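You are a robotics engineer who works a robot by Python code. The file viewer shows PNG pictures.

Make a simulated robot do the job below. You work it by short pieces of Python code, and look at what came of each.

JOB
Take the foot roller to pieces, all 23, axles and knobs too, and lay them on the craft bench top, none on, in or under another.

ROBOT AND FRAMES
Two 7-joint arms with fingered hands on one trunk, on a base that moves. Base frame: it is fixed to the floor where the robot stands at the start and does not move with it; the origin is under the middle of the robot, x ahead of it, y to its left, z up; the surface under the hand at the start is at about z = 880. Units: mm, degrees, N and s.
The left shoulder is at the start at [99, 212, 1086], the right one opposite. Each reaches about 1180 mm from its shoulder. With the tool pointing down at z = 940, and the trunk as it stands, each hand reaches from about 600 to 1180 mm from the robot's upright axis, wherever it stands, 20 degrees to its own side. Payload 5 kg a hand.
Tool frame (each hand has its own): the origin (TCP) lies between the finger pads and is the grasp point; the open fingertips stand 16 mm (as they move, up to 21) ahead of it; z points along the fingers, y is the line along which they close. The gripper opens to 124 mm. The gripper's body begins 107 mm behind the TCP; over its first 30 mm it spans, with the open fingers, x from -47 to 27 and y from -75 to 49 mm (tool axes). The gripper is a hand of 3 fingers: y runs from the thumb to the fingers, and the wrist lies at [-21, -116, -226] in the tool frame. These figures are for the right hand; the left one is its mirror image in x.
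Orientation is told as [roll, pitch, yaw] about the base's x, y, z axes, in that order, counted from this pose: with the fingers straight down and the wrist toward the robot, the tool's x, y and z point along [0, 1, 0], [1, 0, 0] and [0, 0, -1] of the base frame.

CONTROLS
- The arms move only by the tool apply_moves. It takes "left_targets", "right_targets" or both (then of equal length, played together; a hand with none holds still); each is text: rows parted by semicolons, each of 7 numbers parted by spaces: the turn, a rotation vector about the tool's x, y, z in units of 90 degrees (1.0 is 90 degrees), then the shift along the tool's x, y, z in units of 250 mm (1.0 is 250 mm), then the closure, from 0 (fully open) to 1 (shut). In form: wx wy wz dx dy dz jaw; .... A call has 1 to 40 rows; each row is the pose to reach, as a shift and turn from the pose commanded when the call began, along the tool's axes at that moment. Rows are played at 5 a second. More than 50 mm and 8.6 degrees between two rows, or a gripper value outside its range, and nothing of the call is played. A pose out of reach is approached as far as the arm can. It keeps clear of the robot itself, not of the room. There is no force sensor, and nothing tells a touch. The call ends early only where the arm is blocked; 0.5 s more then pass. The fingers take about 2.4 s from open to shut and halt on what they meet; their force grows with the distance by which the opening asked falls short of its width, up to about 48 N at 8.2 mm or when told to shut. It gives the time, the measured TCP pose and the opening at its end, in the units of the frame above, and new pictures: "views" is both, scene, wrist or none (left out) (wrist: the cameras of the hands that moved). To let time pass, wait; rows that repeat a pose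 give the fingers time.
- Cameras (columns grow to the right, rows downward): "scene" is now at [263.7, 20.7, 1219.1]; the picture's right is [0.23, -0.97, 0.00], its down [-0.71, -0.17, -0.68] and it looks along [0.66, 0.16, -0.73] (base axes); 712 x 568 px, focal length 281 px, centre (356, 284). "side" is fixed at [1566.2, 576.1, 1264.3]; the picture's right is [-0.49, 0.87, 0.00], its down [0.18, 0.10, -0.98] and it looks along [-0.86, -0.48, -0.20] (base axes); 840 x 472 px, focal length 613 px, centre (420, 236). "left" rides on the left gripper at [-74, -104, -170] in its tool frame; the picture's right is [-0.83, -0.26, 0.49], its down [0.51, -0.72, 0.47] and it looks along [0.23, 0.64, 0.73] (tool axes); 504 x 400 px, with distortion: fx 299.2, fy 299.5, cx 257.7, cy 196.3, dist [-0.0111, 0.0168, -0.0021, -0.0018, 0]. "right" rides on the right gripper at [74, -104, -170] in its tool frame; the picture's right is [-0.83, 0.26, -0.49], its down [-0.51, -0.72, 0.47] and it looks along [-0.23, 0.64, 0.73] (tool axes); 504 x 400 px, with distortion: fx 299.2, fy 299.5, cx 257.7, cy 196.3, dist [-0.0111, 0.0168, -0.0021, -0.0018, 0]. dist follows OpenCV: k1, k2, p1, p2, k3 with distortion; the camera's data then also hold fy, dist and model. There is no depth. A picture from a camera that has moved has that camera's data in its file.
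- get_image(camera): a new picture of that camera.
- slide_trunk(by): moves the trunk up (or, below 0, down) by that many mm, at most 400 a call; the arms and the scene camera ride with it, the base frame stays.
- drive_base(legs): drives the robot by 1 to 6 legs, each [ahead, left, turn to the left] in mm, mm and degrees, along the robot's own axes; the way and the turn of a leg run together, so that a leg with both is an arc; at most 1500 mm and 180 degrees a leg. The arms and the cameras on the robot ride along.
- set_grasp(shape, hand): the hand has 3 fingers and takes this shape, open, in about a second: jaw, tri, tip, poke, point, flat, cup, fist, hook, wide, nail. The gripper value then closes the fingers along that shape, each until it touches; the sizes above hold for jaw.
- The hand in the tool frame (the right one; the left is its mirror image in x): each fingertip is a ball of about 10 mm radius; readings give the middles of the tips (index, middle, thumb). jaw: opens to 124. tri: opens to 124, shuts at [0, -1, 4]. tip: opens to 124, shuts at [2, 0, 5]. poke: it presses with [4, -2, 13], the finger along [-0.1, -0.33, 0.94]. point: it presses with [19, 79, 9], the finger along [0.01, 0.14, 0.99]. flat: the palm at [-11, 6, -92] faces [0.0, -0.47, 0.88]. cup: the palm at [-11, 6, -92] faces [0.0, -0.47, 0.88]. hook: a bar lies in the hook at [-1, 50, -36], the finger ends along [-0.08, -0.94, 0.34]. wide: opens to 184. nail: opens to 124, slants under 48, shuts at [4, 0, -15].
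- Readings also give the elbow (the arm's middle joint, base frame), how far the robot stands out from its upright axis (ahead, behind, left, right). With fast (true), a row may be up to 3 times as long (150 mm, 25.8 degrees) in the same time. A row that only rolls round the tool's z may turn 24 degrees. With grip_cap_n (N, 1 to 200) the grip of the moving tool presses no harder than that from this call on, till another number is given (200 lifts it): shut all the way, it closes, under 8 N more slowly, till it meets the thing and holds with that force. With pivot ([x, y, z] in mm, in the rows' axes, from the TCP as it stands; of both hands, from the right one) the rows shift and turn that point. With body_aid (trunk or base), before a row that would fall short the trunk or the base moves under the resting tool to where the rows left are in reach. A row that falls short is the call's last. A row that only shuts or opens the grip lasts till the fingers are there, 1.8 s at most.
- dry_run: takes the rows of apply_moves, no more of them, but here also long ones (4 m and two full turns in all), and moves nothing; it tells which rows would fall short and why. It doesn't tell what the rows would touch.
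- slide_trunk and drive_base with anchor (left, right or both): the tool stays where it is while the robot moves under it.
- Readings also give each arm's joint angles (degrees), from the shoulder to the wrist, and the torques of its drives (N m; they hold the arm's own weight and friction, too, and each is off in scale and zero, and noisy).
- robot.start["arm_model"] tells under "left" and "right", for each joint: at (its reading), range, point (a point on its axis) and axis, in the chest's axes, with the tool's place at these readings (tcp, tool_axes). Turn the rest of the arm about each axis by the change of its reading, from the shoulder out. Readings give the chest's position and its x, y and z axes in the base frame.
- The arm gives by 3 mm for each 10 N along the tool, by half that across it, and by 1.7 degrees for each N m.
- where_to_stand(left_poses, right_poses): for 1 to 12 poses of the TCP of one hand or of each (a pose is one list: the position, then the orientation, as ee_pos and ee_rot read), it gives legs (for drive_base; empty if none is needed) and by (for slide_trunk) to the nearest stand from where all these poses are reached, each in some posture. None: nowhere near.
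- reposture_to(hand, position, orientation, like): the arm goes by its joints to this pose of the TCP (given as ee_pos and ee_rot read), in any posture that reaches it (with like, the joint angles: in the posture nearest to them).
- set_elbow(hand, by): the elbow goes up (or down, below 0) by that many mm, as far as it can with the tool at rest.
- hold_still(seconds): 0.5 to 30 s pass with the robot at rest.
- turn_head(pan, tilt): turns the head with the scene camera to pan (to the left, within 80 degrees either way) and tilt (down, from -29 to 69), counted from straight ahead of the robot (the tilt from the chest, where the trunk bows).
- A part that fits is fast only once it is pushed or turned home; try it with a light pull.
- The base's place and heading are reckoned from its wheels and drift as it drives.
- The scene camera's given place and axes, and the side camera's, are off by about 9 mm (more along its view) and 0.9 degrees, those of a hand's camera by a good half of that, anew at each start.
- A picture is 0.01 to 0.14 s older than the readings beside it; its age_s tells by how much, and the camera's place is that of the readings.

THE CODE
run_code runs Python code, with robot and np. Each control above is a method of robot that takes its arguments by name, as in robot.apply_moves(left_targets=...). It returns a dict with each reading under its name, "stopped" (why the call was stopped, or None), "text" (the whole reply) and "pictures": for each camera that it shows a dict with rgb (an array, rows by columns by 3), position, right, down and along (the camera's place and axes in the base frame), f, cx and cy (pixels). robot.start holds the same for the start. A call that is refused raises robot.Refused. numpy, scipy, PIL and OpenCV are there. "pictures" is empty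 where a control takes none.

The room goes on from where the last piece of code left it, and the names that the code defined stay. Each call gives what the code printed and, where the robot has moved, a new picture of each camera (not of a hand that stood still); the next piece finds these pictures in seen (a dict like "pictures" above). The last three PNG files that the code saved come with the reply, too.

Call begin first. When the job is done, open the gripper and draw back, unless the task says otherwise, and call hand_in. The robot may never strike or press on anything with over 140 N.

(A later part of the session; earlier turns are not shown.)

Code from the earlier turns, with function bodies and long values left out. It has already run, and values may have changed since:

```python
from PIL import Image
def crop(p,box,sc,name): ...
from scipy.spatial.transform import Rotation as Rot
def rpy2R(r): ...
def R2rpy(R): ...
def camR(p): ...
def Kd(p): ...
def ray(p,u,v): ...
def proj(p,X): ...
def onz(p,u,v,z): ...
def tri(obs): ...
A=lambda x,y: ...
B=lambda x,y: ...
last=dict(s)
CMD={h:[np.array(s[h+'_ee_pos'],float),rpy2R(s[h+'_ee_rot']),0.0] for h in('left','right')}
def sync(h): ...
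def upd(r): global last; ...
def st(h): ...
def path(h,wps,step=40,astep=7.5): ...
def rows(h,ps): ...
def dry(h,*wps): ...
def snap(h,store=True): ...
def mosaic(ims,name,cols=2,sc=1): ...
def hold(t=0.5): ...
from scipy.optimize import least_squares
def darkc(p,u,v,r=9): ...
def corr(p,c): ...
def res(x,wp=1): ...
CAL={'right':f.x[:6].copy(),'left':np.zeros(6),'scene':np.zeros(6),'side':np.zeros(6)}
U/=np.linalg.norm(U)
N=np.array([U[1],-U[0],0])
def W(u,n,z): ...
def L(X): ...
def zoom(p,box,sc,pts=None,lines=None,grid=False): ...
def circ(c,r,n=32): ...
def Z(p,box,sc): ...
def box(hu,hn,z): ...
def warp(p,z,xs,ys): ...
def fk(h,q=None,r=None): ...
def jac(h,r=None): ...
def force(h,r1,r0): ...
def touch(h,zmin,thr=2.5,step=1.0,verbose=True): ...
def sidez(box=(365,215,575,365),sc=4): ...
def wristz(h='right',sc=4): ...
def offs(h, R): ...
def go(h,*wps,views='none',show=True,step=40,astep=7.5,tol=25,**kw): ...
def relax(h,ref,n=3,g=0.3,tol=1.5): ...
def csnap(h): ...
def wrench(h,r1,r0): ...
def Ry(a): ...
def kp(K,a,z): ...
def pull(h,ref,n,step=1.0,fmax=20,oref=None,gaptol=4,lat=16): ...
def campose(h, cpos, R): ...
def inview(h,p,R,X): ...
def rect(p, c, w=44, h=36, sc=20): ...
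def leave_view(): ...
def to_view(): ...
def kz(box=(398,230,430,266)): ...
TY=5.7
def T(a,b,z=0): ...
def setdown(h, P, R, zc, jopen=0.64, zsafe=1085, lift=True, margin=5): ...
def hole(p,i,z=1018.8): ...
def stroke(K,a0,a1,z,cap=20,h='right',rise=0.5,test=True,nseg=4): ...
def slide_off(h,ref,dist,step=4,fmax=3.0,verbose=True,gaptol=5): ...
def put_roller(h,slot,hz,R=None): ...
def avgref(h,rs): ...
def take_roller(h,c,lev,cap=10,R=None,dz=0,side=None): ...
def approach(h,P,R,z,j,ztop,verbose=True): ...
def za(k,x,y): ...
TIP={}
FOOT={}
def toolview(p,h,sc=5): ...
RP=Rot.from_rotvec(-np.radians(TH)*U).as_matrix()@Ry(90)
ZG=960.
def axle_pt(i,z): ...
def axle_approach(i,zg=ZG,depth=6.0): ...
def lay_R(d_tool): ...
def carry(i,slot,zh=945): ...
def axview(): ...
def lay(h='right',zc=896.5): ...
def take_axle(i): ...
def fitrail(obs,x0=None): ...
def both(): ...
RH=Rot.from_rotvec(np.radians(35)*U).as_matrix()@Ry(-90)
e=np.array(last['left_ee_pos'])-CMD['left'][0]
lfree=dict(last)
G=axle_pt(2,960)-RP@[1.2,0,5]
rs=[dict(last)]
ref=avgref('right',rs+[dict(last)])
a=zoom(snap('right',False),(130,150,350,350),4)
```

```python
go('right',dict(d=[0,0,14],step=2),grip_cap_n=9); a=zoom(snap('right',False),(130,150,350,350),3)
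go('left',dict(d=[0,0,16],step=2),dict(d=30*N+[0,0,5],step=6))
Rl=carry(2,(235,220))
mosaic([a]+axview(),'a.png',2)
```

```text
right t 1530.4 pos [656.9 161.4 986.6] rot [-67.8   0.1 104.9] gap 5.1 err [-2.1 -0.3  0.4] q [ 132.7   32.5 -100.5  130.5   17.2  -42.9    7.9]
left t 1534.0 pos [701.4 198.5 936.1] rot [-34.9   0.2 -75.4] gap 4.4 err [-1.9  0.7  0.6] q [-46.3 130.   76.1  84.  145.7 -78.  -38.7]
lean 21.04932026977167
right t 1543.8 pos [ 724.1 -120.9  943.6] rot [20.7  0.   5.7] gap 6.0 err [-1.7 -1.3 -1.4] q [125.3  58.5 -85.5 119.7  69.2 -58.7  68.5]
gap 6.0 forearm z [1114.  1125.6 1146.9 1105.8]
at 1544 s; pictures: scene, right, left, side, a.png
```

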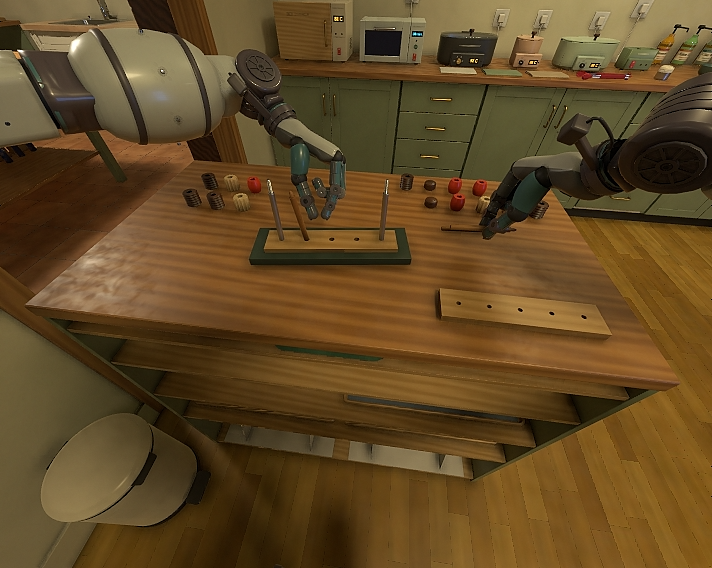

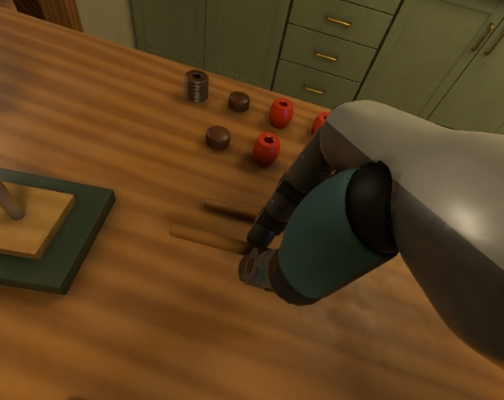

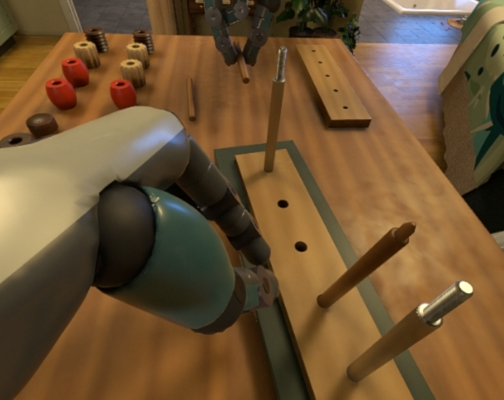

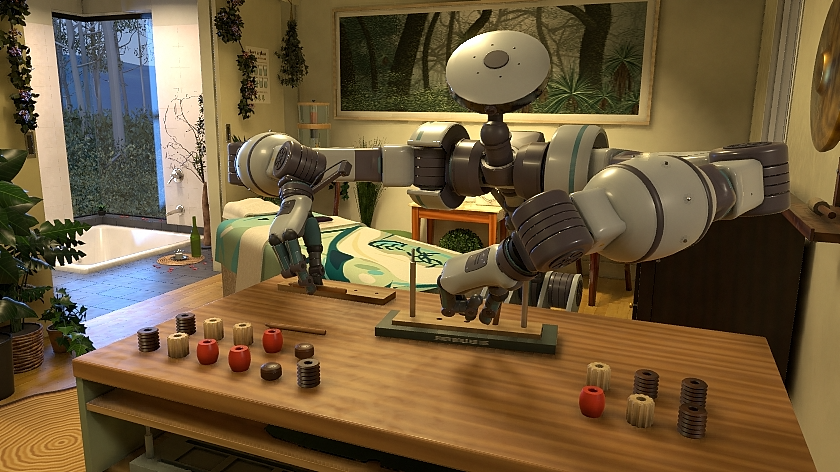

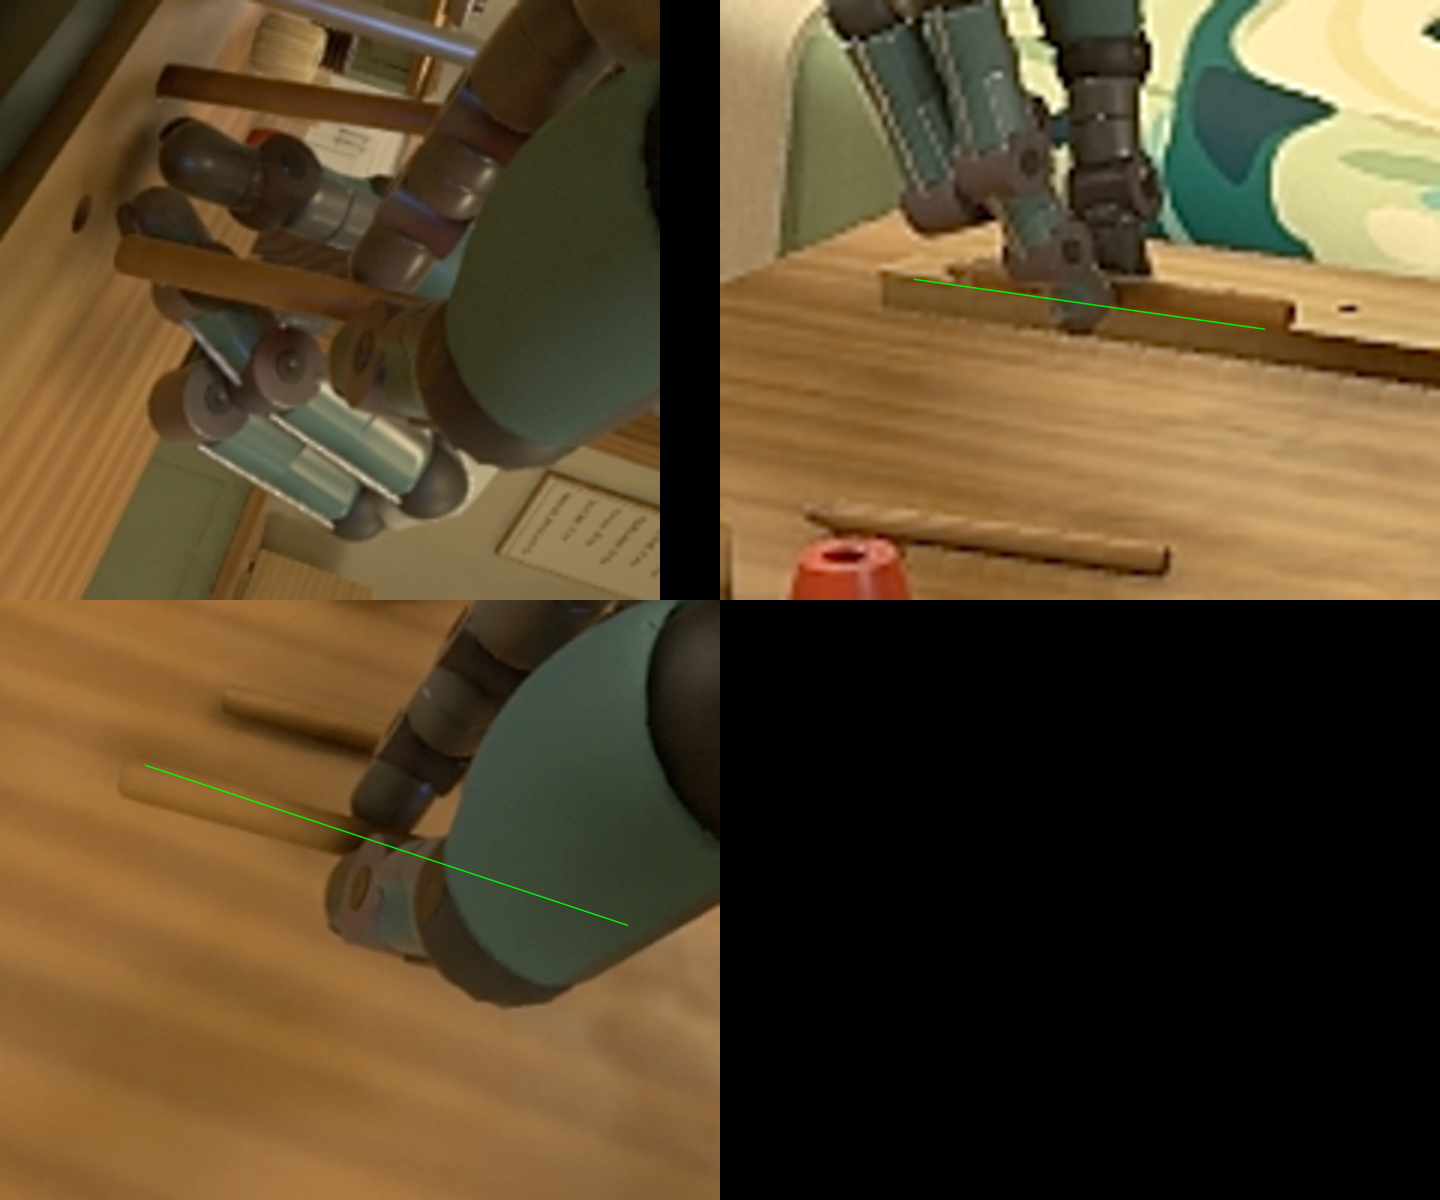

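```python
ims=lay()
go('right',dict(d=[0,0,150]))
print(last['right_elbow'])
go('right',dict(p=W(0,-70,1090),R=RP,astep=6)); VB=[csnap('right')]
go('right',dict(p=W(60,-60,1040)),step=15); VB.append(csnap('right'))
VB.append(corr(snap('scene',False),CAL['scene']))
mosaic(ims[1:],'a.png',2)
pts=[FOOT[1],TIP[1],FOOT[0],W(95.5,-1,1027.5)]
mosaic([zoom(VB[0],(60,80,300,300),4,pts=pts),zoom(VB[1],(60,140,300,360),4,pts=pts),zoom(VB[2],(250,160,346,256),9,pts=pts)],'b.png',2)
```

```text
touch True [723.8, -122.0, 895.8] 6.0 forearm z [1110.5 1106.7 1099.1 1058.1]
11.9
right t 1562.3 pos [ 724.5 -117.7 1093.6] rot [20.7  0.   5.6] gap 18.0 err [-1.3  1.9  3.1] q [141.8  55.7 -85.1 114.5  85.  -66.6  64.5]
[381.6, -587.1, 1189.2]
right t 1567.6 pos [ 594.4  144.4 1090.3] rot [-68.1  -0.1 104.8] gap 18.0 err [ 0.7 -0.5  0.3] q [147.7  34.7 -97.4 138.4  31.3 -46.2  10.7]
right t 1569.5 pos [ 587.6  205.1 1043. ] rot [-68.1  -0.1 104.8] gap 18.0 err [-0.5 -0.4  3. ] q [141.4  25.1 -97.8 135.7  23.2 -53.3  14.6]
at 1569 s; pictures: scene, right, side, a.png, b.png
```

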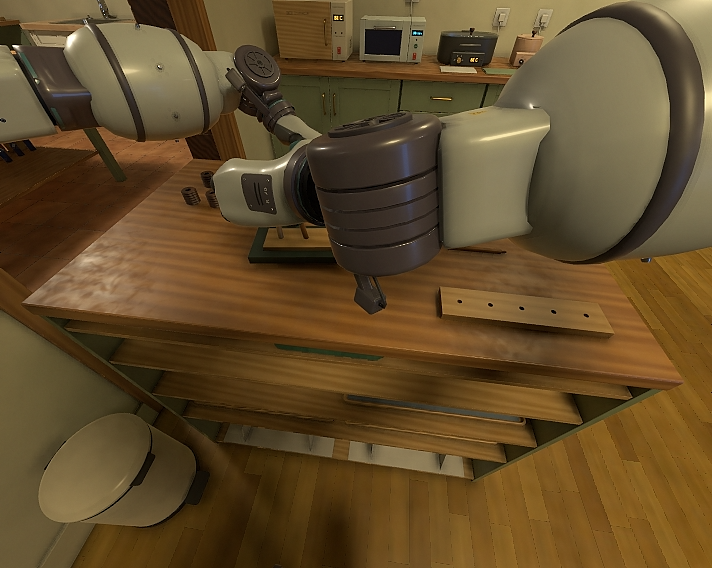

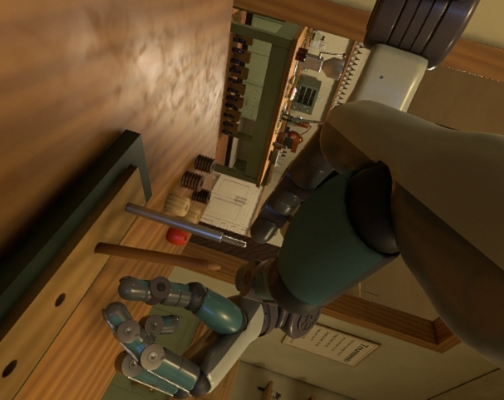

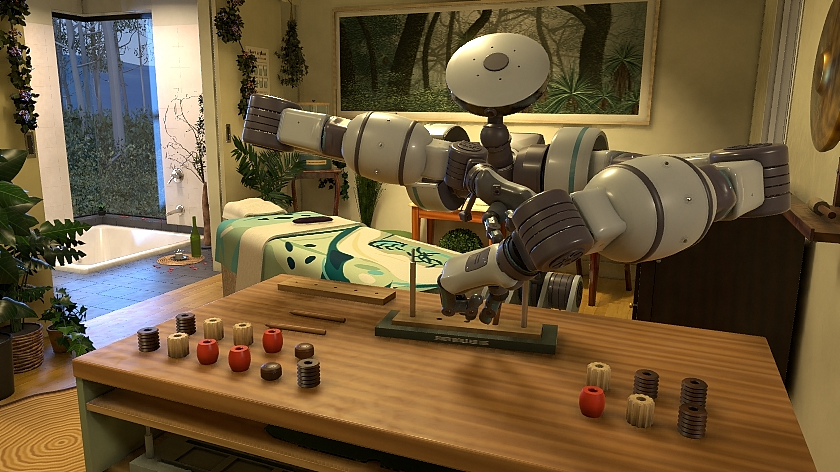

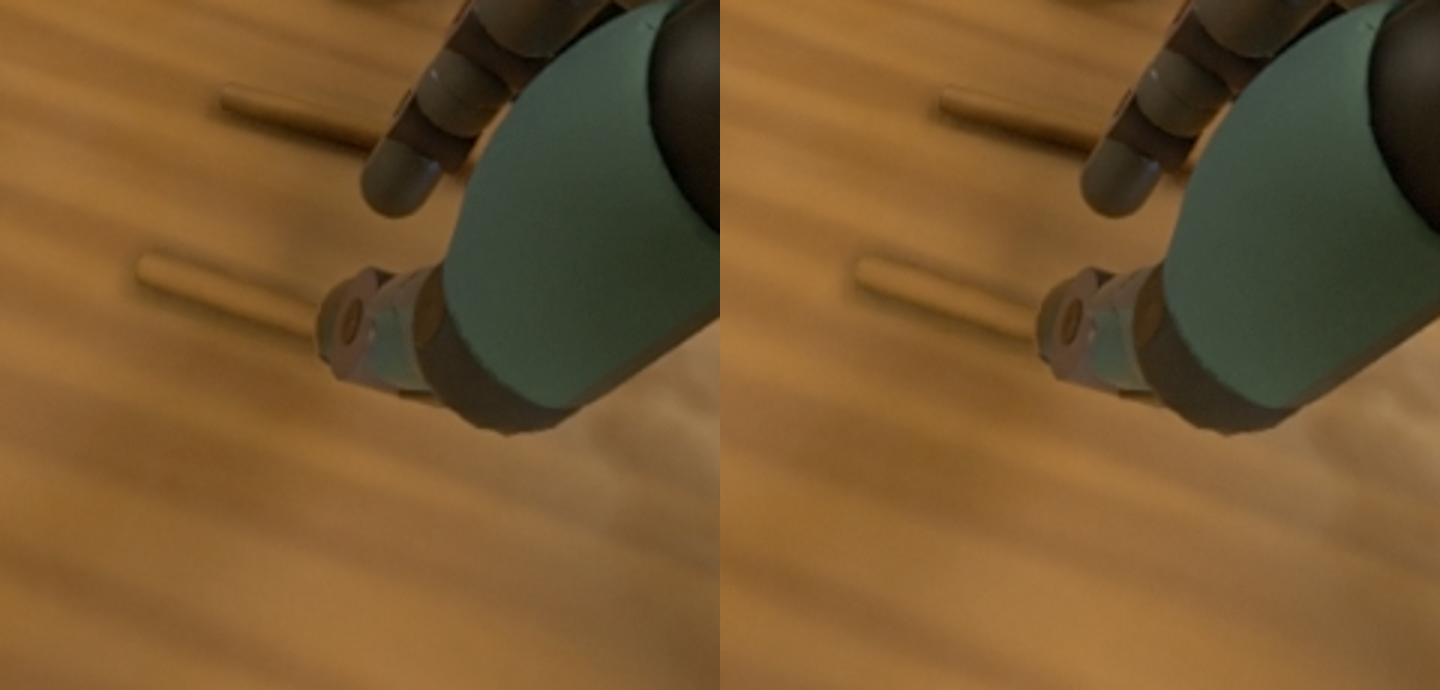

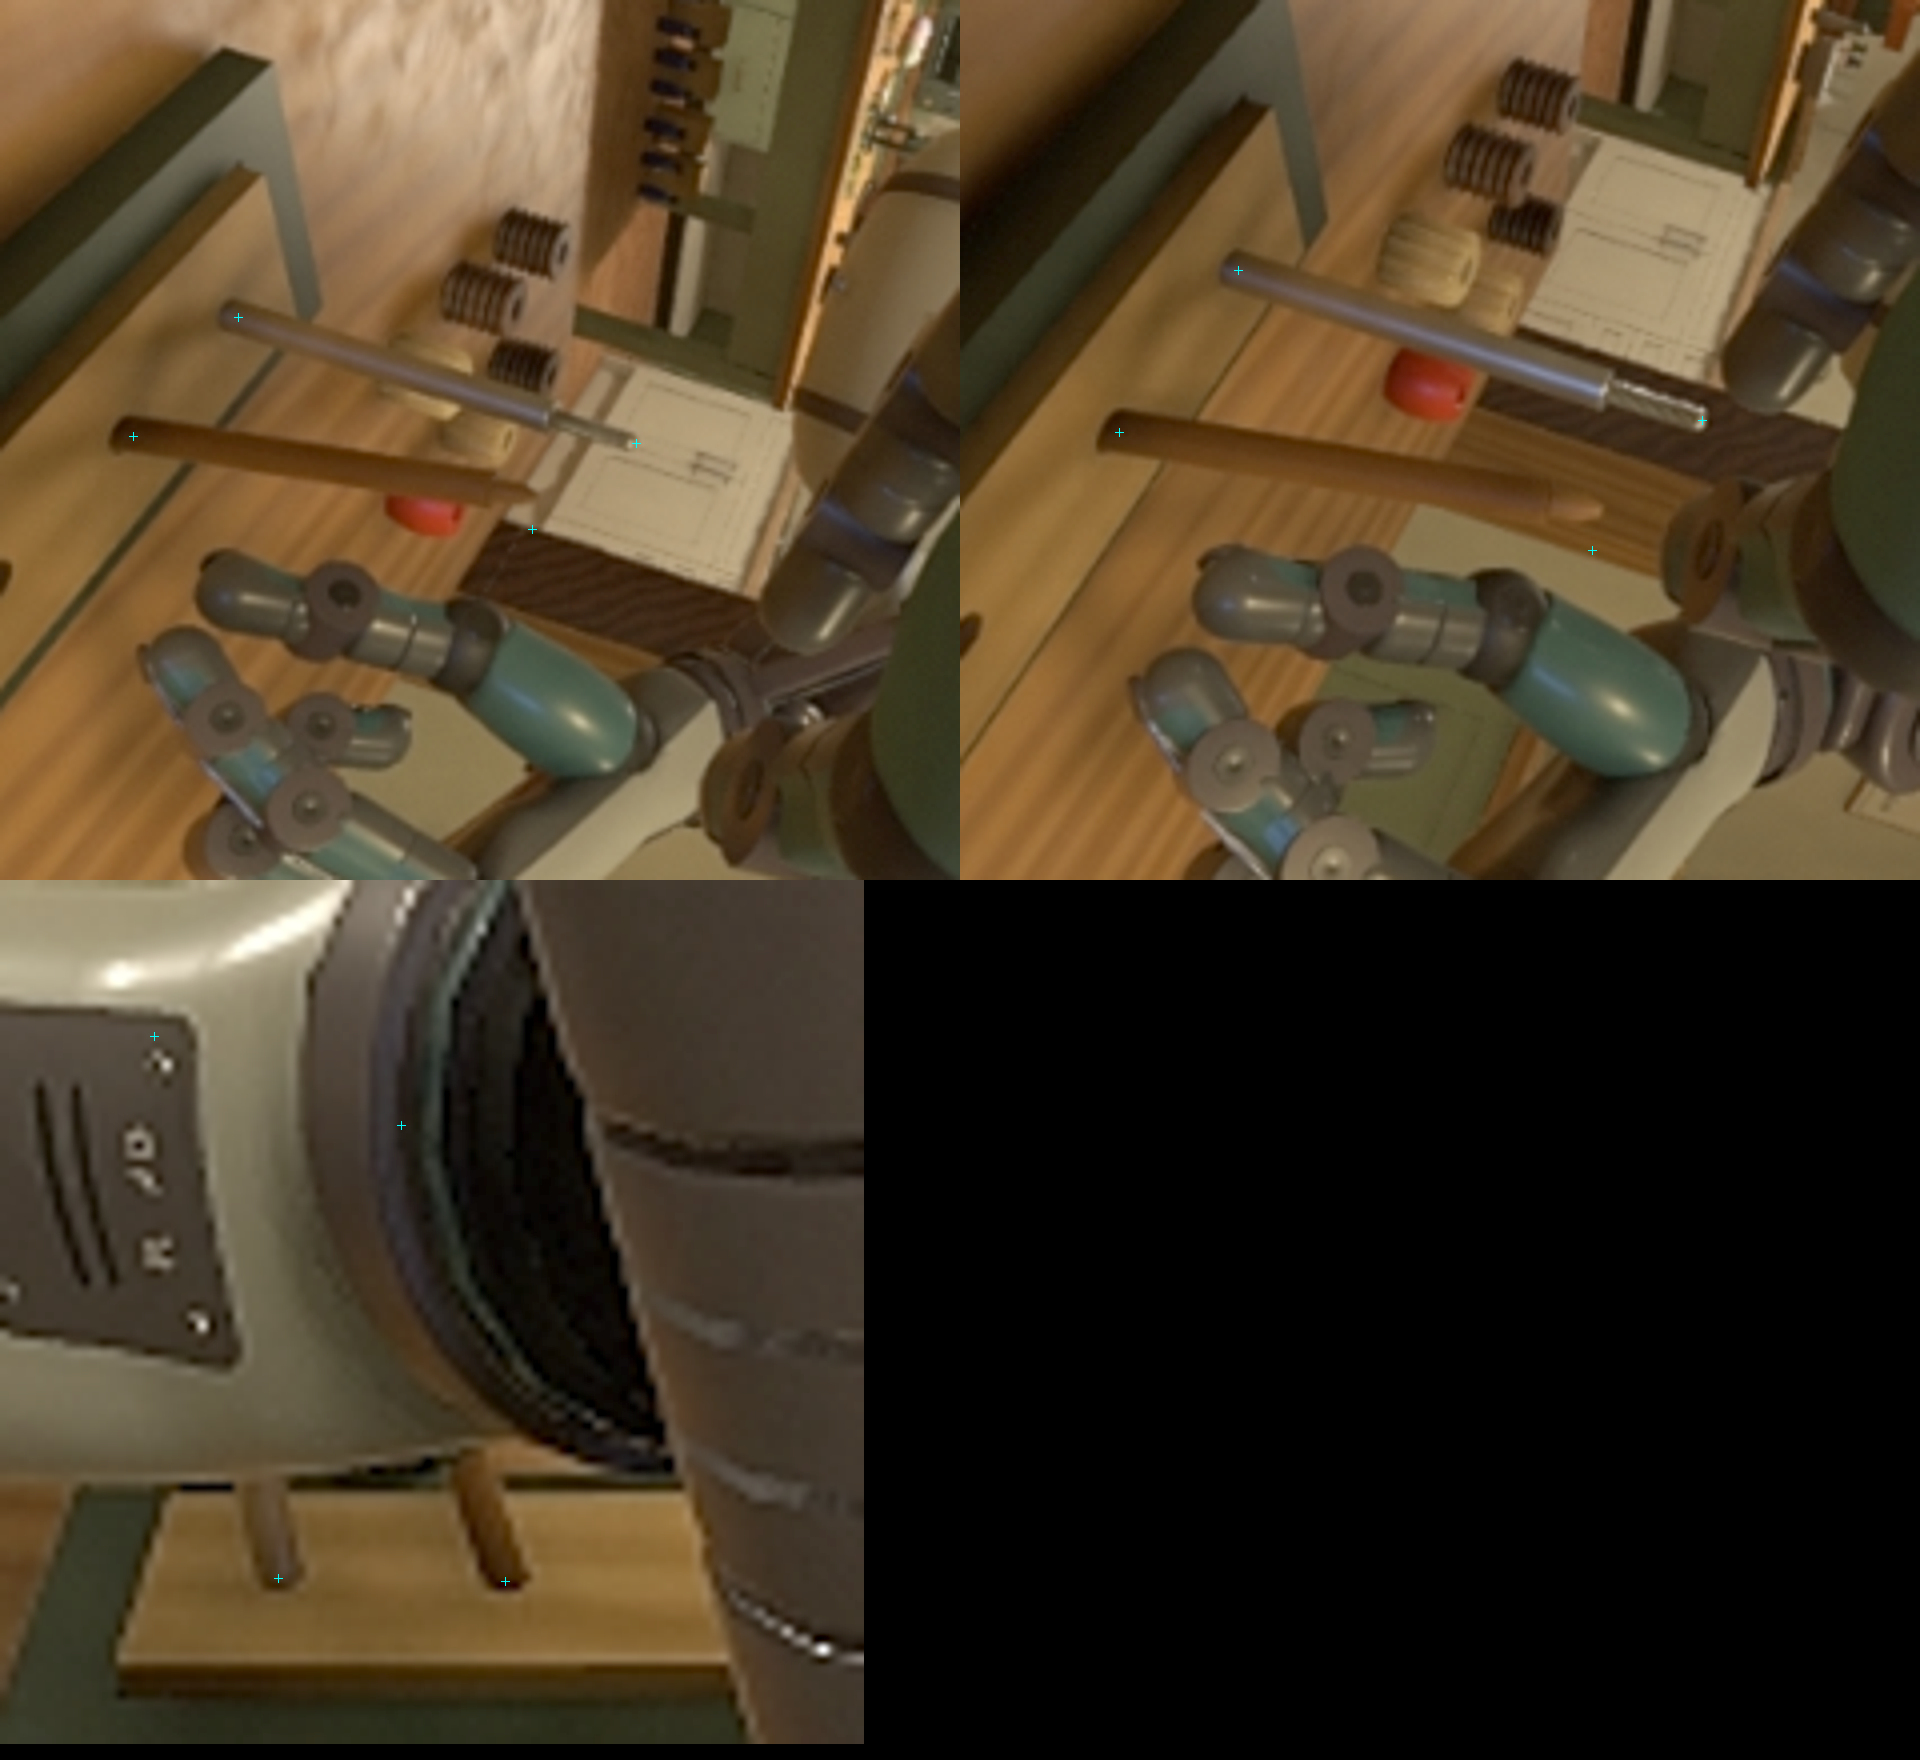

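```python
lp=snap('left',False)
kn=[(FOOT[3],(283,204)),(FOOT[2],(301,246)),(FOOT[1],(324,301)),(FOOT[0],(355,373)),(FOOT[4],(269,168)),(TIP[4],(283,49)),(W(95.7,-0.7,1027.4),(465,287))]
Image.fromarray(zoom(lp,(240,20,490,400),3,pts=[k[0] for k in kn])).save('a.png')
ff=least_squares(lambda x:np.r_[np.concatenate([proj(corr(lp,x),k[0])[0]-k[1] for k in kn]),x[:3]/4,x[3:]/0.5],np.zeros(6)); print(ff.x,ff.fun)
CAL['left']=ff.x
o=[Z(VB[0],(60,80),4)(536,494),Z(VB[1],(60,140),4)(642,510),(corr(lp,ff.x),413,226)]
X,e=tri(o); print(L(X),e,np.linalg.norm(X-FOOT[1]))
```

```text
[-0.2 -3.2  8.1 -0.1 -0.4  0. ] [ 0.1  0.1  0.3  0.1  0.3 -0.5 -0.7 -0.4 -0.5  1.3  0.2 -0.2  0.2 -0.  -0.1 -0.8  2.  -0.2 -0.7  0. ]
[  61.3  -11.8 1013.2] [0.7, 0.9, 0.4] 106.57309150433828
at 1569 s; pictures: a.png
```

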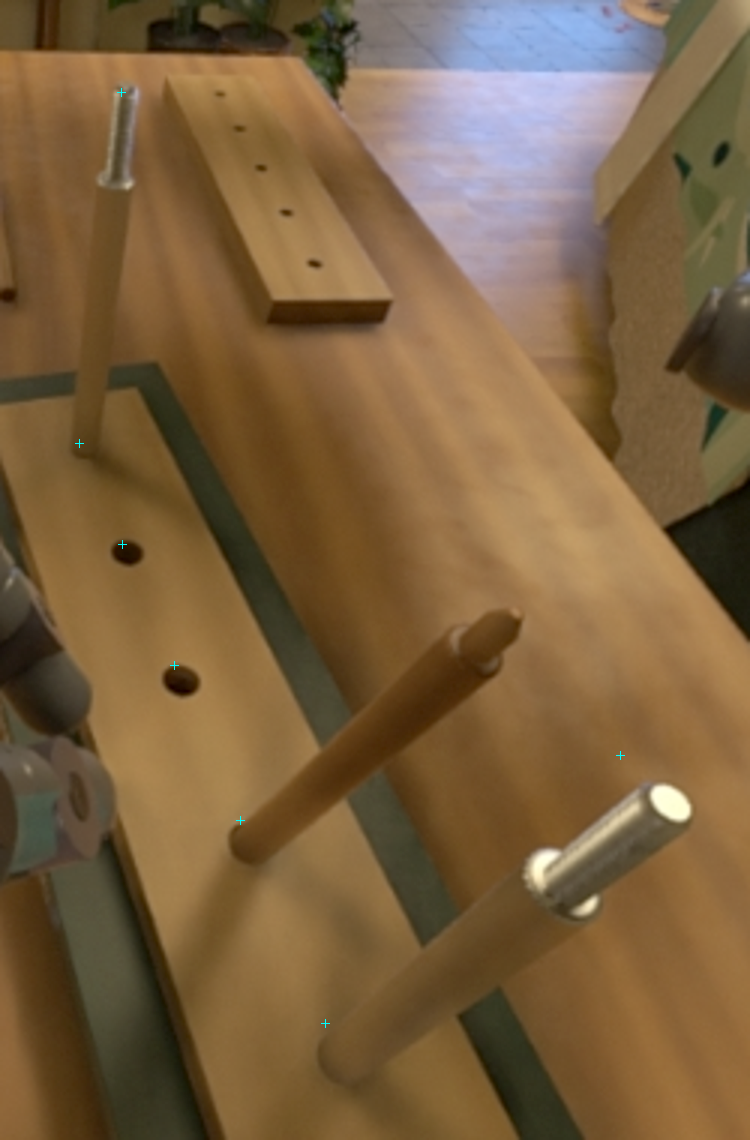

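```python
TIP[1]=X
go('left',dict(p=W(12,14,932),step=6),dict(d=[0,0,-4],step=2)); lfree=dict(last)
touch('left',914,thr=8,step=1.5,verbose=False); print(L(last['left_ee_pos']))
def axle_approach(i,zg=ZG,depth=6.0,j=0.8,du=0,ztop=1085):
    h='right'; G=axle_pt(i,zg)-RP@[1.2,0,depth]+du*U
    p=CMD[h][0]
    go(h,dict(p=[*(G-45*N)[:2],max(p[2],ztop)],R=RP,j=j),dict(p=G-45*N+[0,0,40]),show=False); print('forearm z',fk(h)[2][3:,2])
    assert fk(h)[2][4,2]>1040
    go(h,dict(p=G-40*N,step=10),show=False); e=[]
    for d in (32,26):
        r=go(h,dict(p=G-d*N,step=4),show=False); e.append(np.array(r[h+'_ee_pos'])-CMD[h][0])
    b=-np.mean(e,0); e=[]
    for d in (16,8,3):
        r=go(h,dict(p=G+b-d*N,step=4),show=False); e.append(np.array(r[h+'_ee_pos'])-(G-d*N))
    b-=np.mean(e,0)*0.7
    r=go(h,dict(p=G+b),show=False); print('off',L(r[h+'_ee_pos'])-L(G),'bias',b)
axle_approach(1,j=0.83,du=-1,ztop=1040)
mosaic([zoom(csnap('right'),(170,190,320,320),5,lines=[[FOOT[1],TIP[1]]],pts=[last['right_ee_pos']+RP@[1.2,0,4.5]]),zoom(snap('left',False),(240,180,490,400),3)],'a.png')
```

```text
left t 1571.5 pos [670.4 178.1 929. ] rot [-34.9   0.2 -75.3] gap 4.4 err [-1.5  0.1  1. ] q [-44.8 128.   75.3  90.8 145.3 -74.2 -35.9]
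[ 11.7  13.9 921.6]
forearm z [1191.2 1166.1 1108.4 1092.1]
off [ 0.   0.9 -1.1] bias [ 1.6  0.8 -1.1]
at 1583 s; pictures: scene, right, left, side, a.png
```

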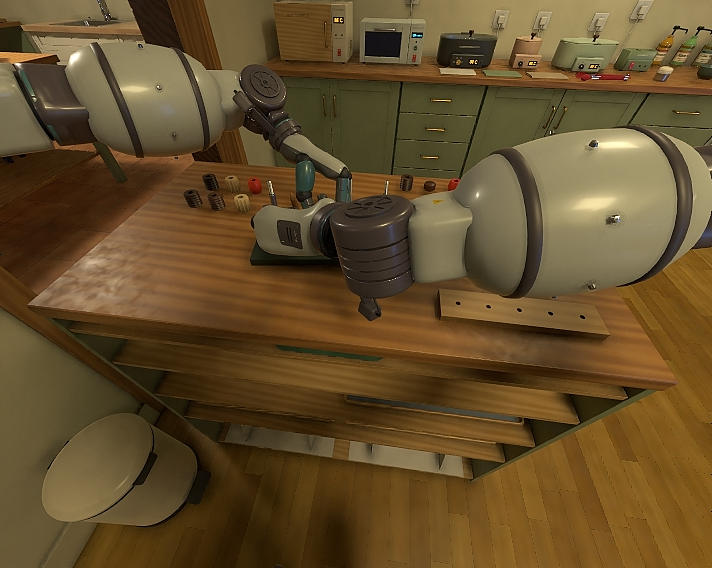

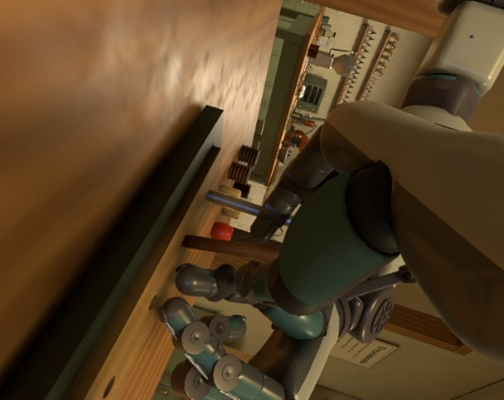

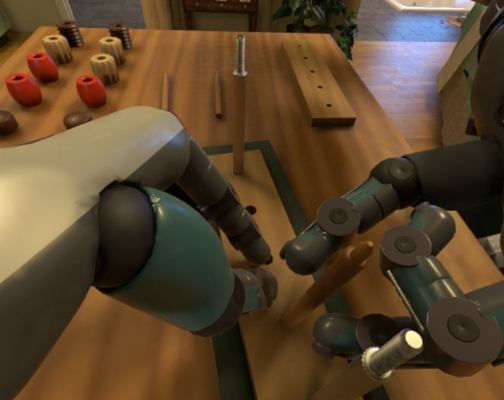

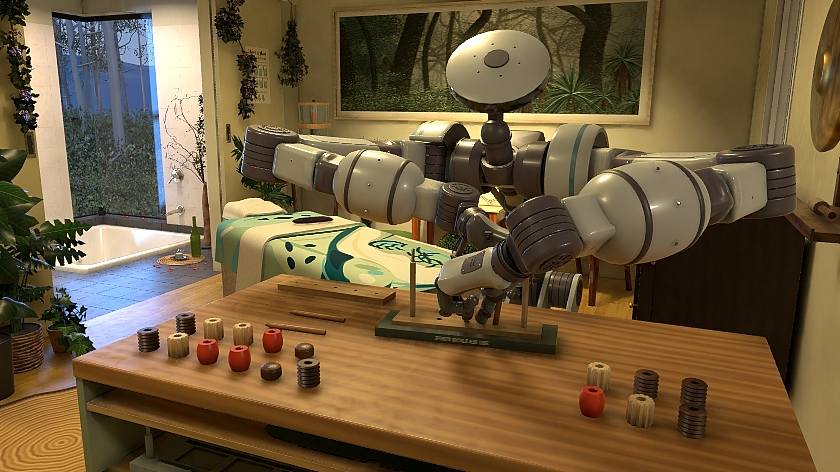

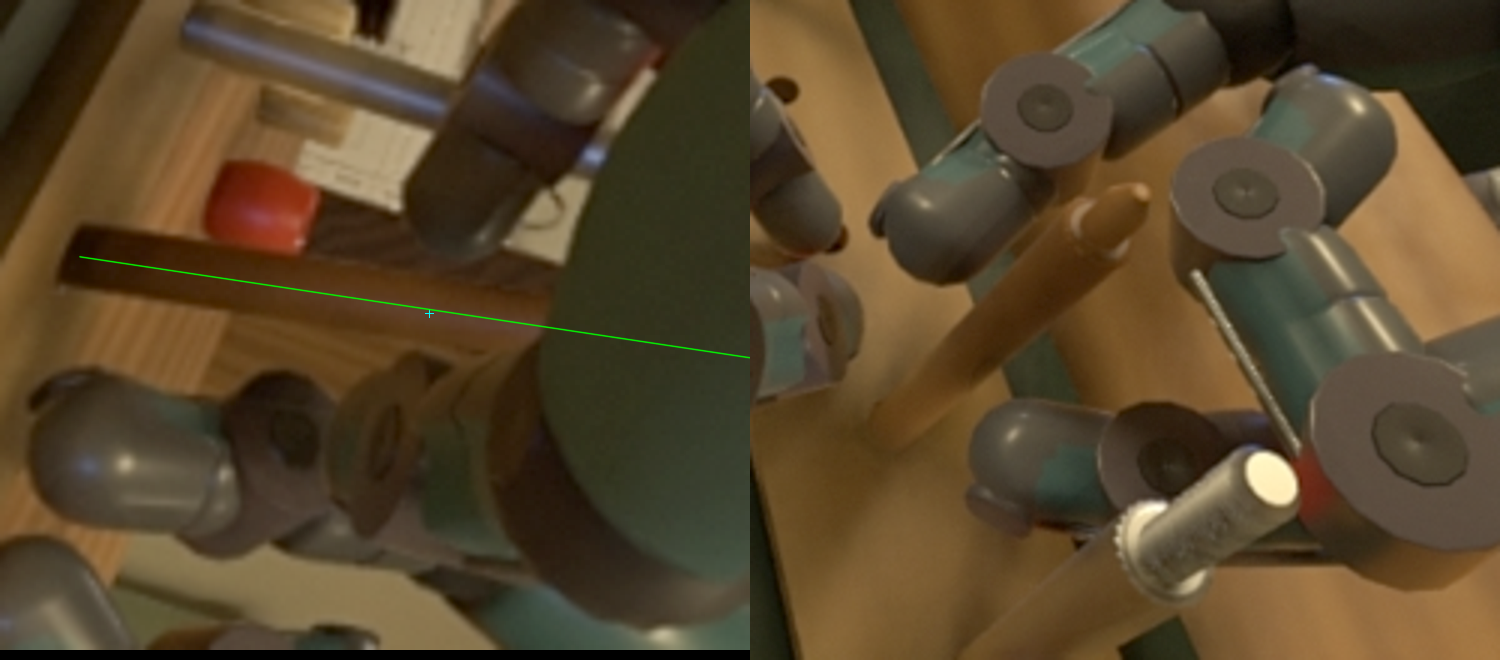

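```python
rs=[dict(last)]
go('right',dict(j=1.0),dict(n=6),grip_cap_n=9); print(last['right_fingertips']); ref=avgref('right',rs+[dict(last)])
assert 2.5<last['right_finger_gap']<13
slide_off('right',ref,24,step=2,fmax=4,gaptol=3.5)
a=zoom(snap('right',False),(130,150,350,350),3)
go('left',dict(d=[0,0,12],step=2),dict(d=30*N+[0,0,8],step=6))
Rl=carry(1,(168,220))
mosaic([a]+axview(),'a.png',2)
```

```text
right t 1585.5 pos [637.5 212.  962.3] rot [-68.1  -0.2 104.9] gap 4.6 err [-0.7 -0.4  0. ] q [ 132.    24.7 -103.2  129.    11.2  -48.3   14.4]
[[2.2, 10.9, 4.9], [-13.2, -3.5, -70.6], [-0.3, -13.4, 3.0]]
slid off; max side 2.7, max pull -0.1, gap 4.1
left t 1594.9 pos [701.1 188.  939.3] rot [-34.9   0.  -75.4] gap 4.3 err [0.2 2.3 1.8] q [-46.4 130.6  76.7  84.4 145.6 -77.4 -37.6]
lean 27.77137936776831
right t 1604.9 pos [ 658.1 -127.5  946.1] rot [27.7  0.2  5.7] gap 4.3 err [-1.1 -1.2  1.1] q [123.3  66.3 -86.2 128.6  69.4 -52.5  73.2]
gap 4.3 forearm z [1115.2 1121.8 1134.4 1095.3]
at 1605 s; pictures: scene, right, left, side, a.png
```

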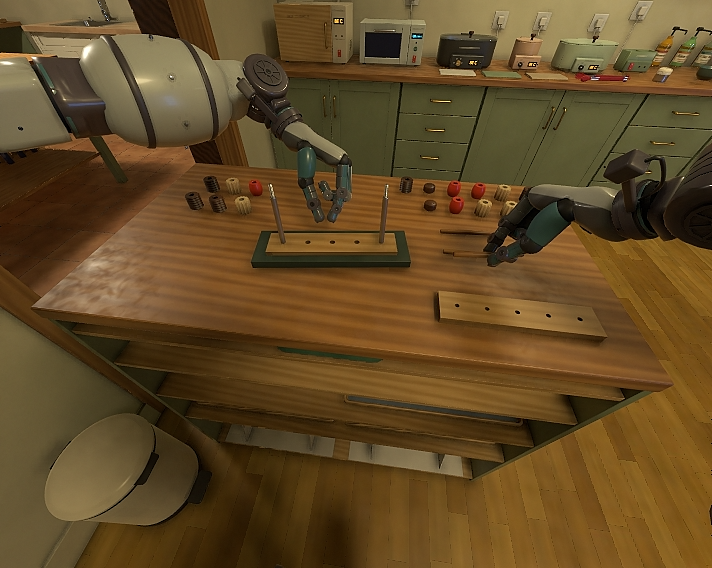

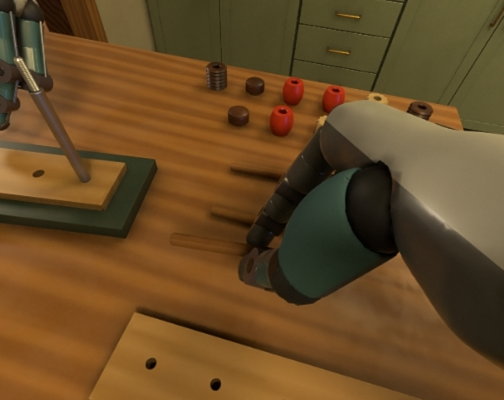

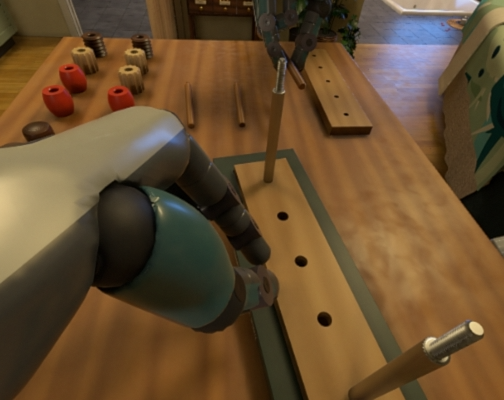

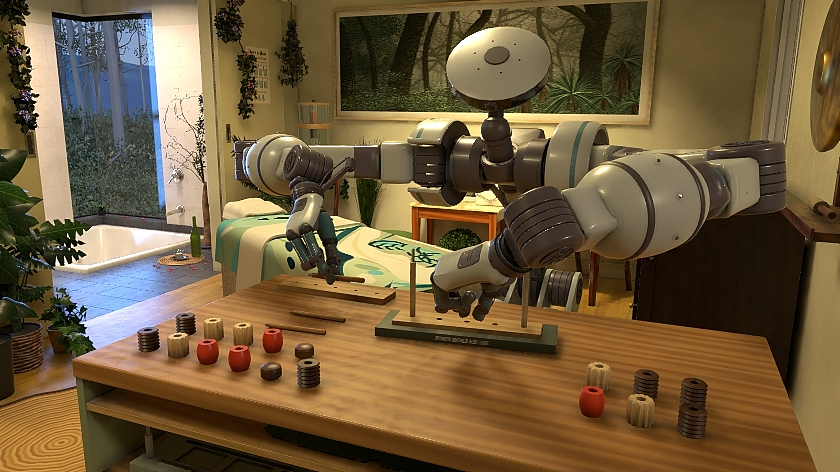

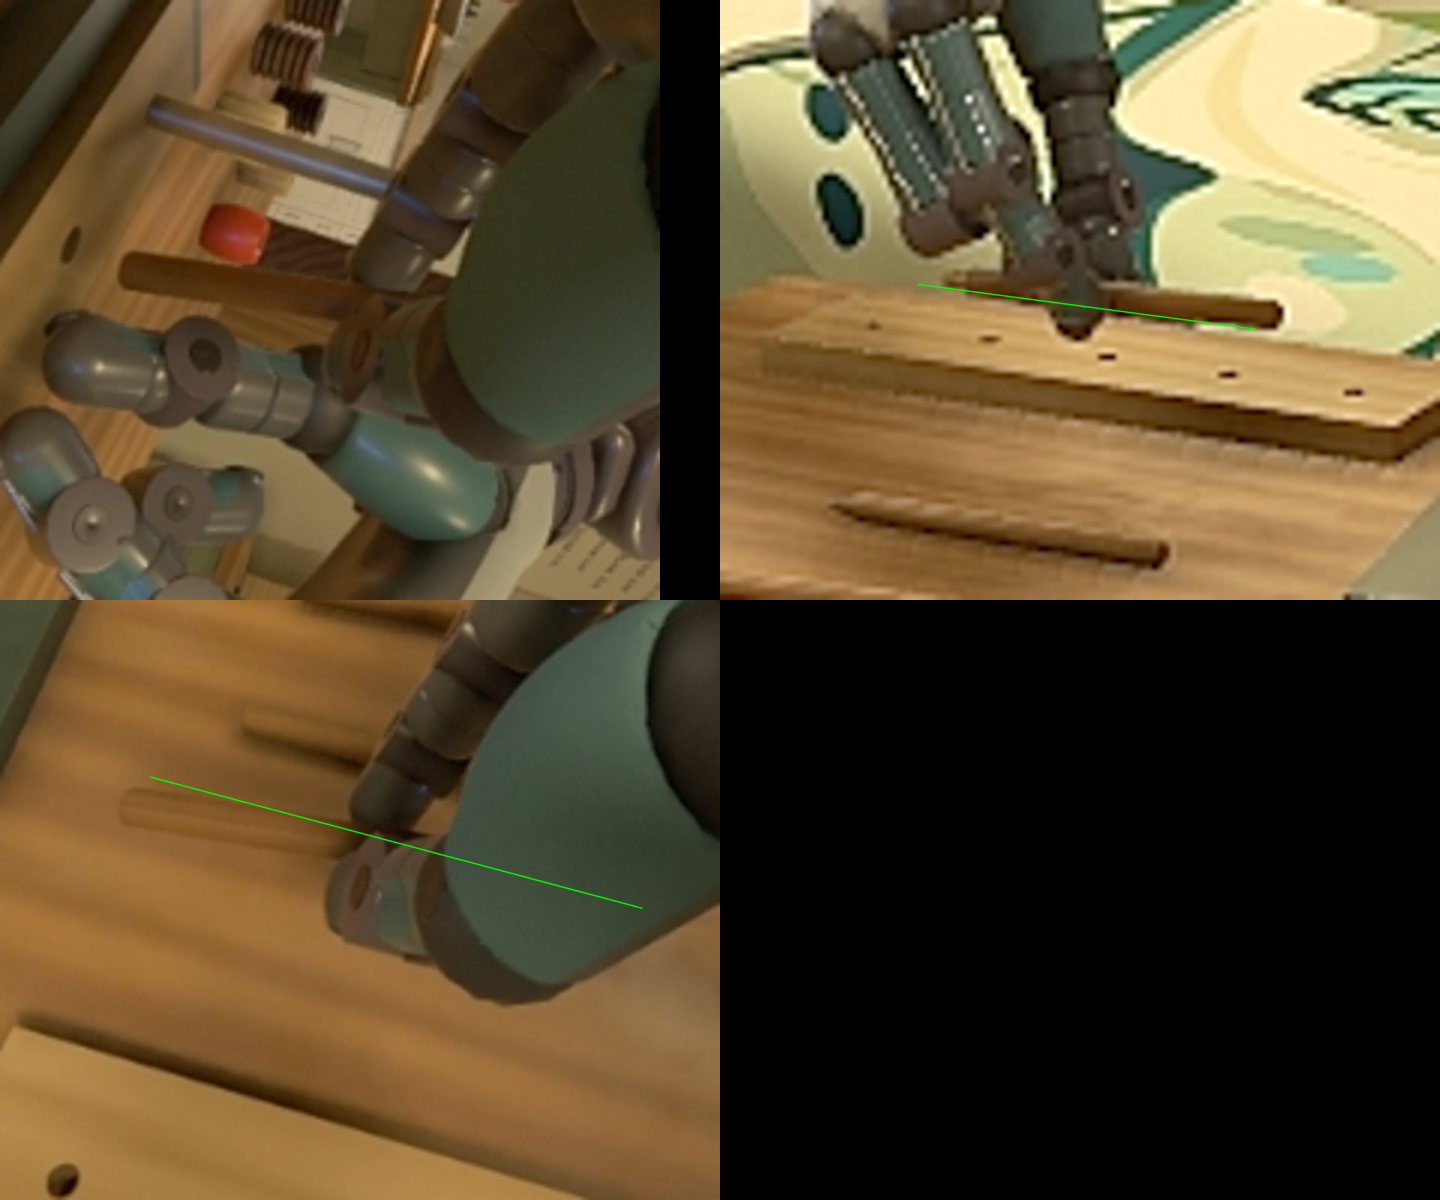

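```python
go('right',dict(p=T(172,220,945),R=rpy2R([27,0,TY-8]),astep=3))
ims=lay()
go('right',dict(d=[0,0,150]))
mosaic(ims[1:],'a.png',2)
```

```text
right t 1605.8 pos [ 661.5 -126.7  946.7] rot [27.   0.1 -2.2] gap 4.3 err [-1.6 -0.8  1.7] q [124.6  65.1 -87.1 130.7  62.2 -57.6  85.2]
touch True [660.0, -126.3, 895.9] 4.5 forearm z [1096.8 1092.3 1088.  1048.8]
15.1
right t 1623.7 pos [ 660.5 -127.8 1091.6] rot [26.9  0.2 -2.6] gap 22.5 err [-2.6 -1.9  1.1] q [134.1  62.7 -77.3 126.9  78.8 -68.8  80.2]
at 1624 s; pictures: scene, right, side, a.png
```

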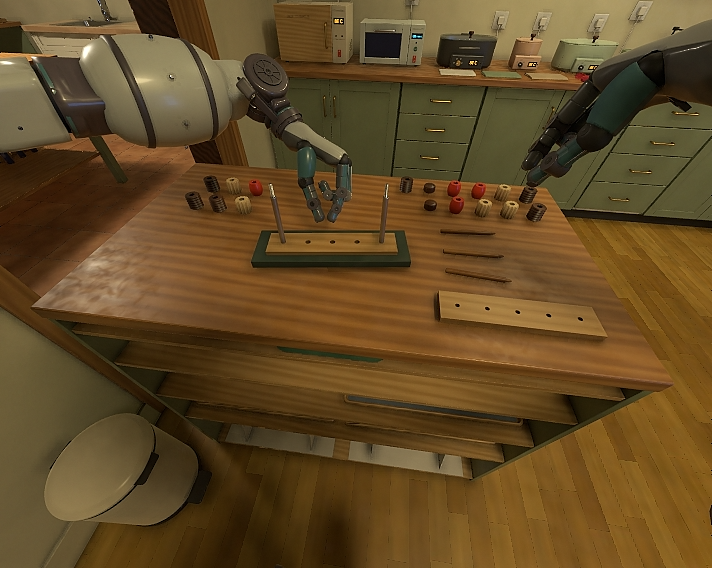

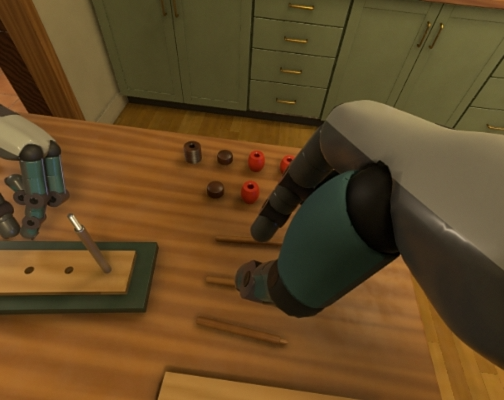

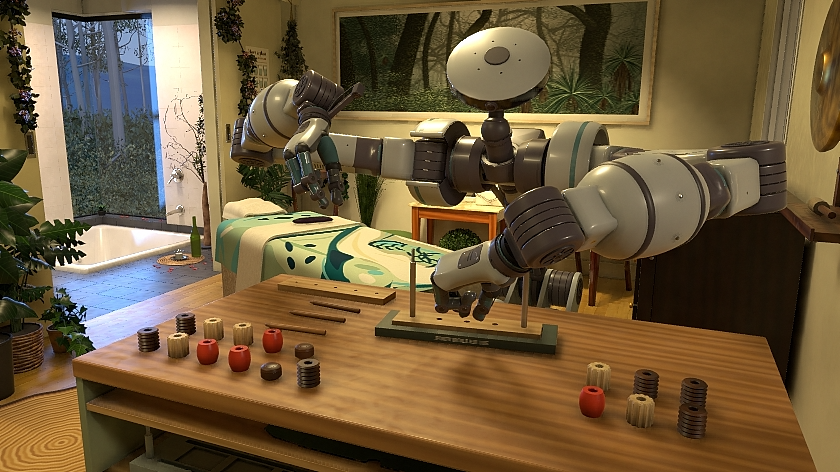

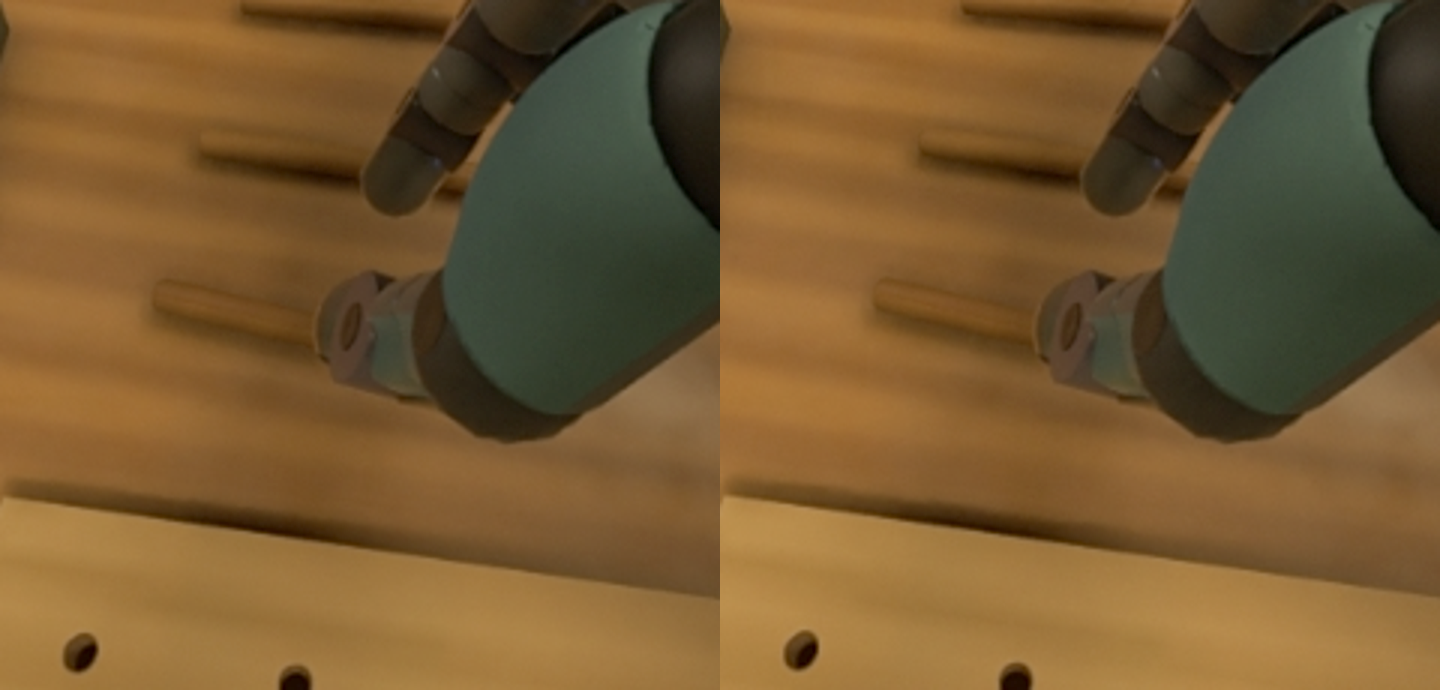

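```python
ROD=W(-95.2,-1.0,0)
go('right',dict(p=ROD+[0,0,1085],R=Ry(0),j=0.78)); p=csnap('right')
w0=zoom(p,(150,220,290,350),5,pts=[ROD+[0,0,1027.4],ROD+[0,0,1005],ROD+[0,0,908]])
go('left',dict(p=W(35,25,935),step=8),dict(p=W(35,8,931),step=5),dict(d=[0,0,-3],step=2)); lfree=dict(last)
touch('left',905,thr=22,step=2,verbose=False); print(L(last['left_ee_pos']),force('left',last,lfree))
b=approach('right',ROD-1.0*U,Ry(0),1003,0.78,1060)
mosaic([w0,wristz(),zoom(snap('left',False),(200,0,420,220),3)],'a.png',2)
```

```text
right t 1625.9 pos [ 681.9   72.6 1083.4] rot [ 0.  -0.1 14.8] gap 28.2 err [-2.9  2.1 -1.6] q [143.2  29.1 -87.  113.1  74.8 -82.1  71.5]
left t 1628.4 pos [658.4 198.2 929.2] rot [-35.    0.2 -75.3] gap 4.3 err [-1.8 -0.5  1.2] q [-47.5 125.7  76.2  91.7 143.9 -74.7 -37. ]
[ 33.5   7.3 917.8] [-0.4 -2.4 23.5]
off by [0.5 0.6 0.8] bias [ 1.5  2.  -1.3] F [-0.1 -0.4  0.3]
at 1642 s; pictures: scene, right, left, side, a.png
```

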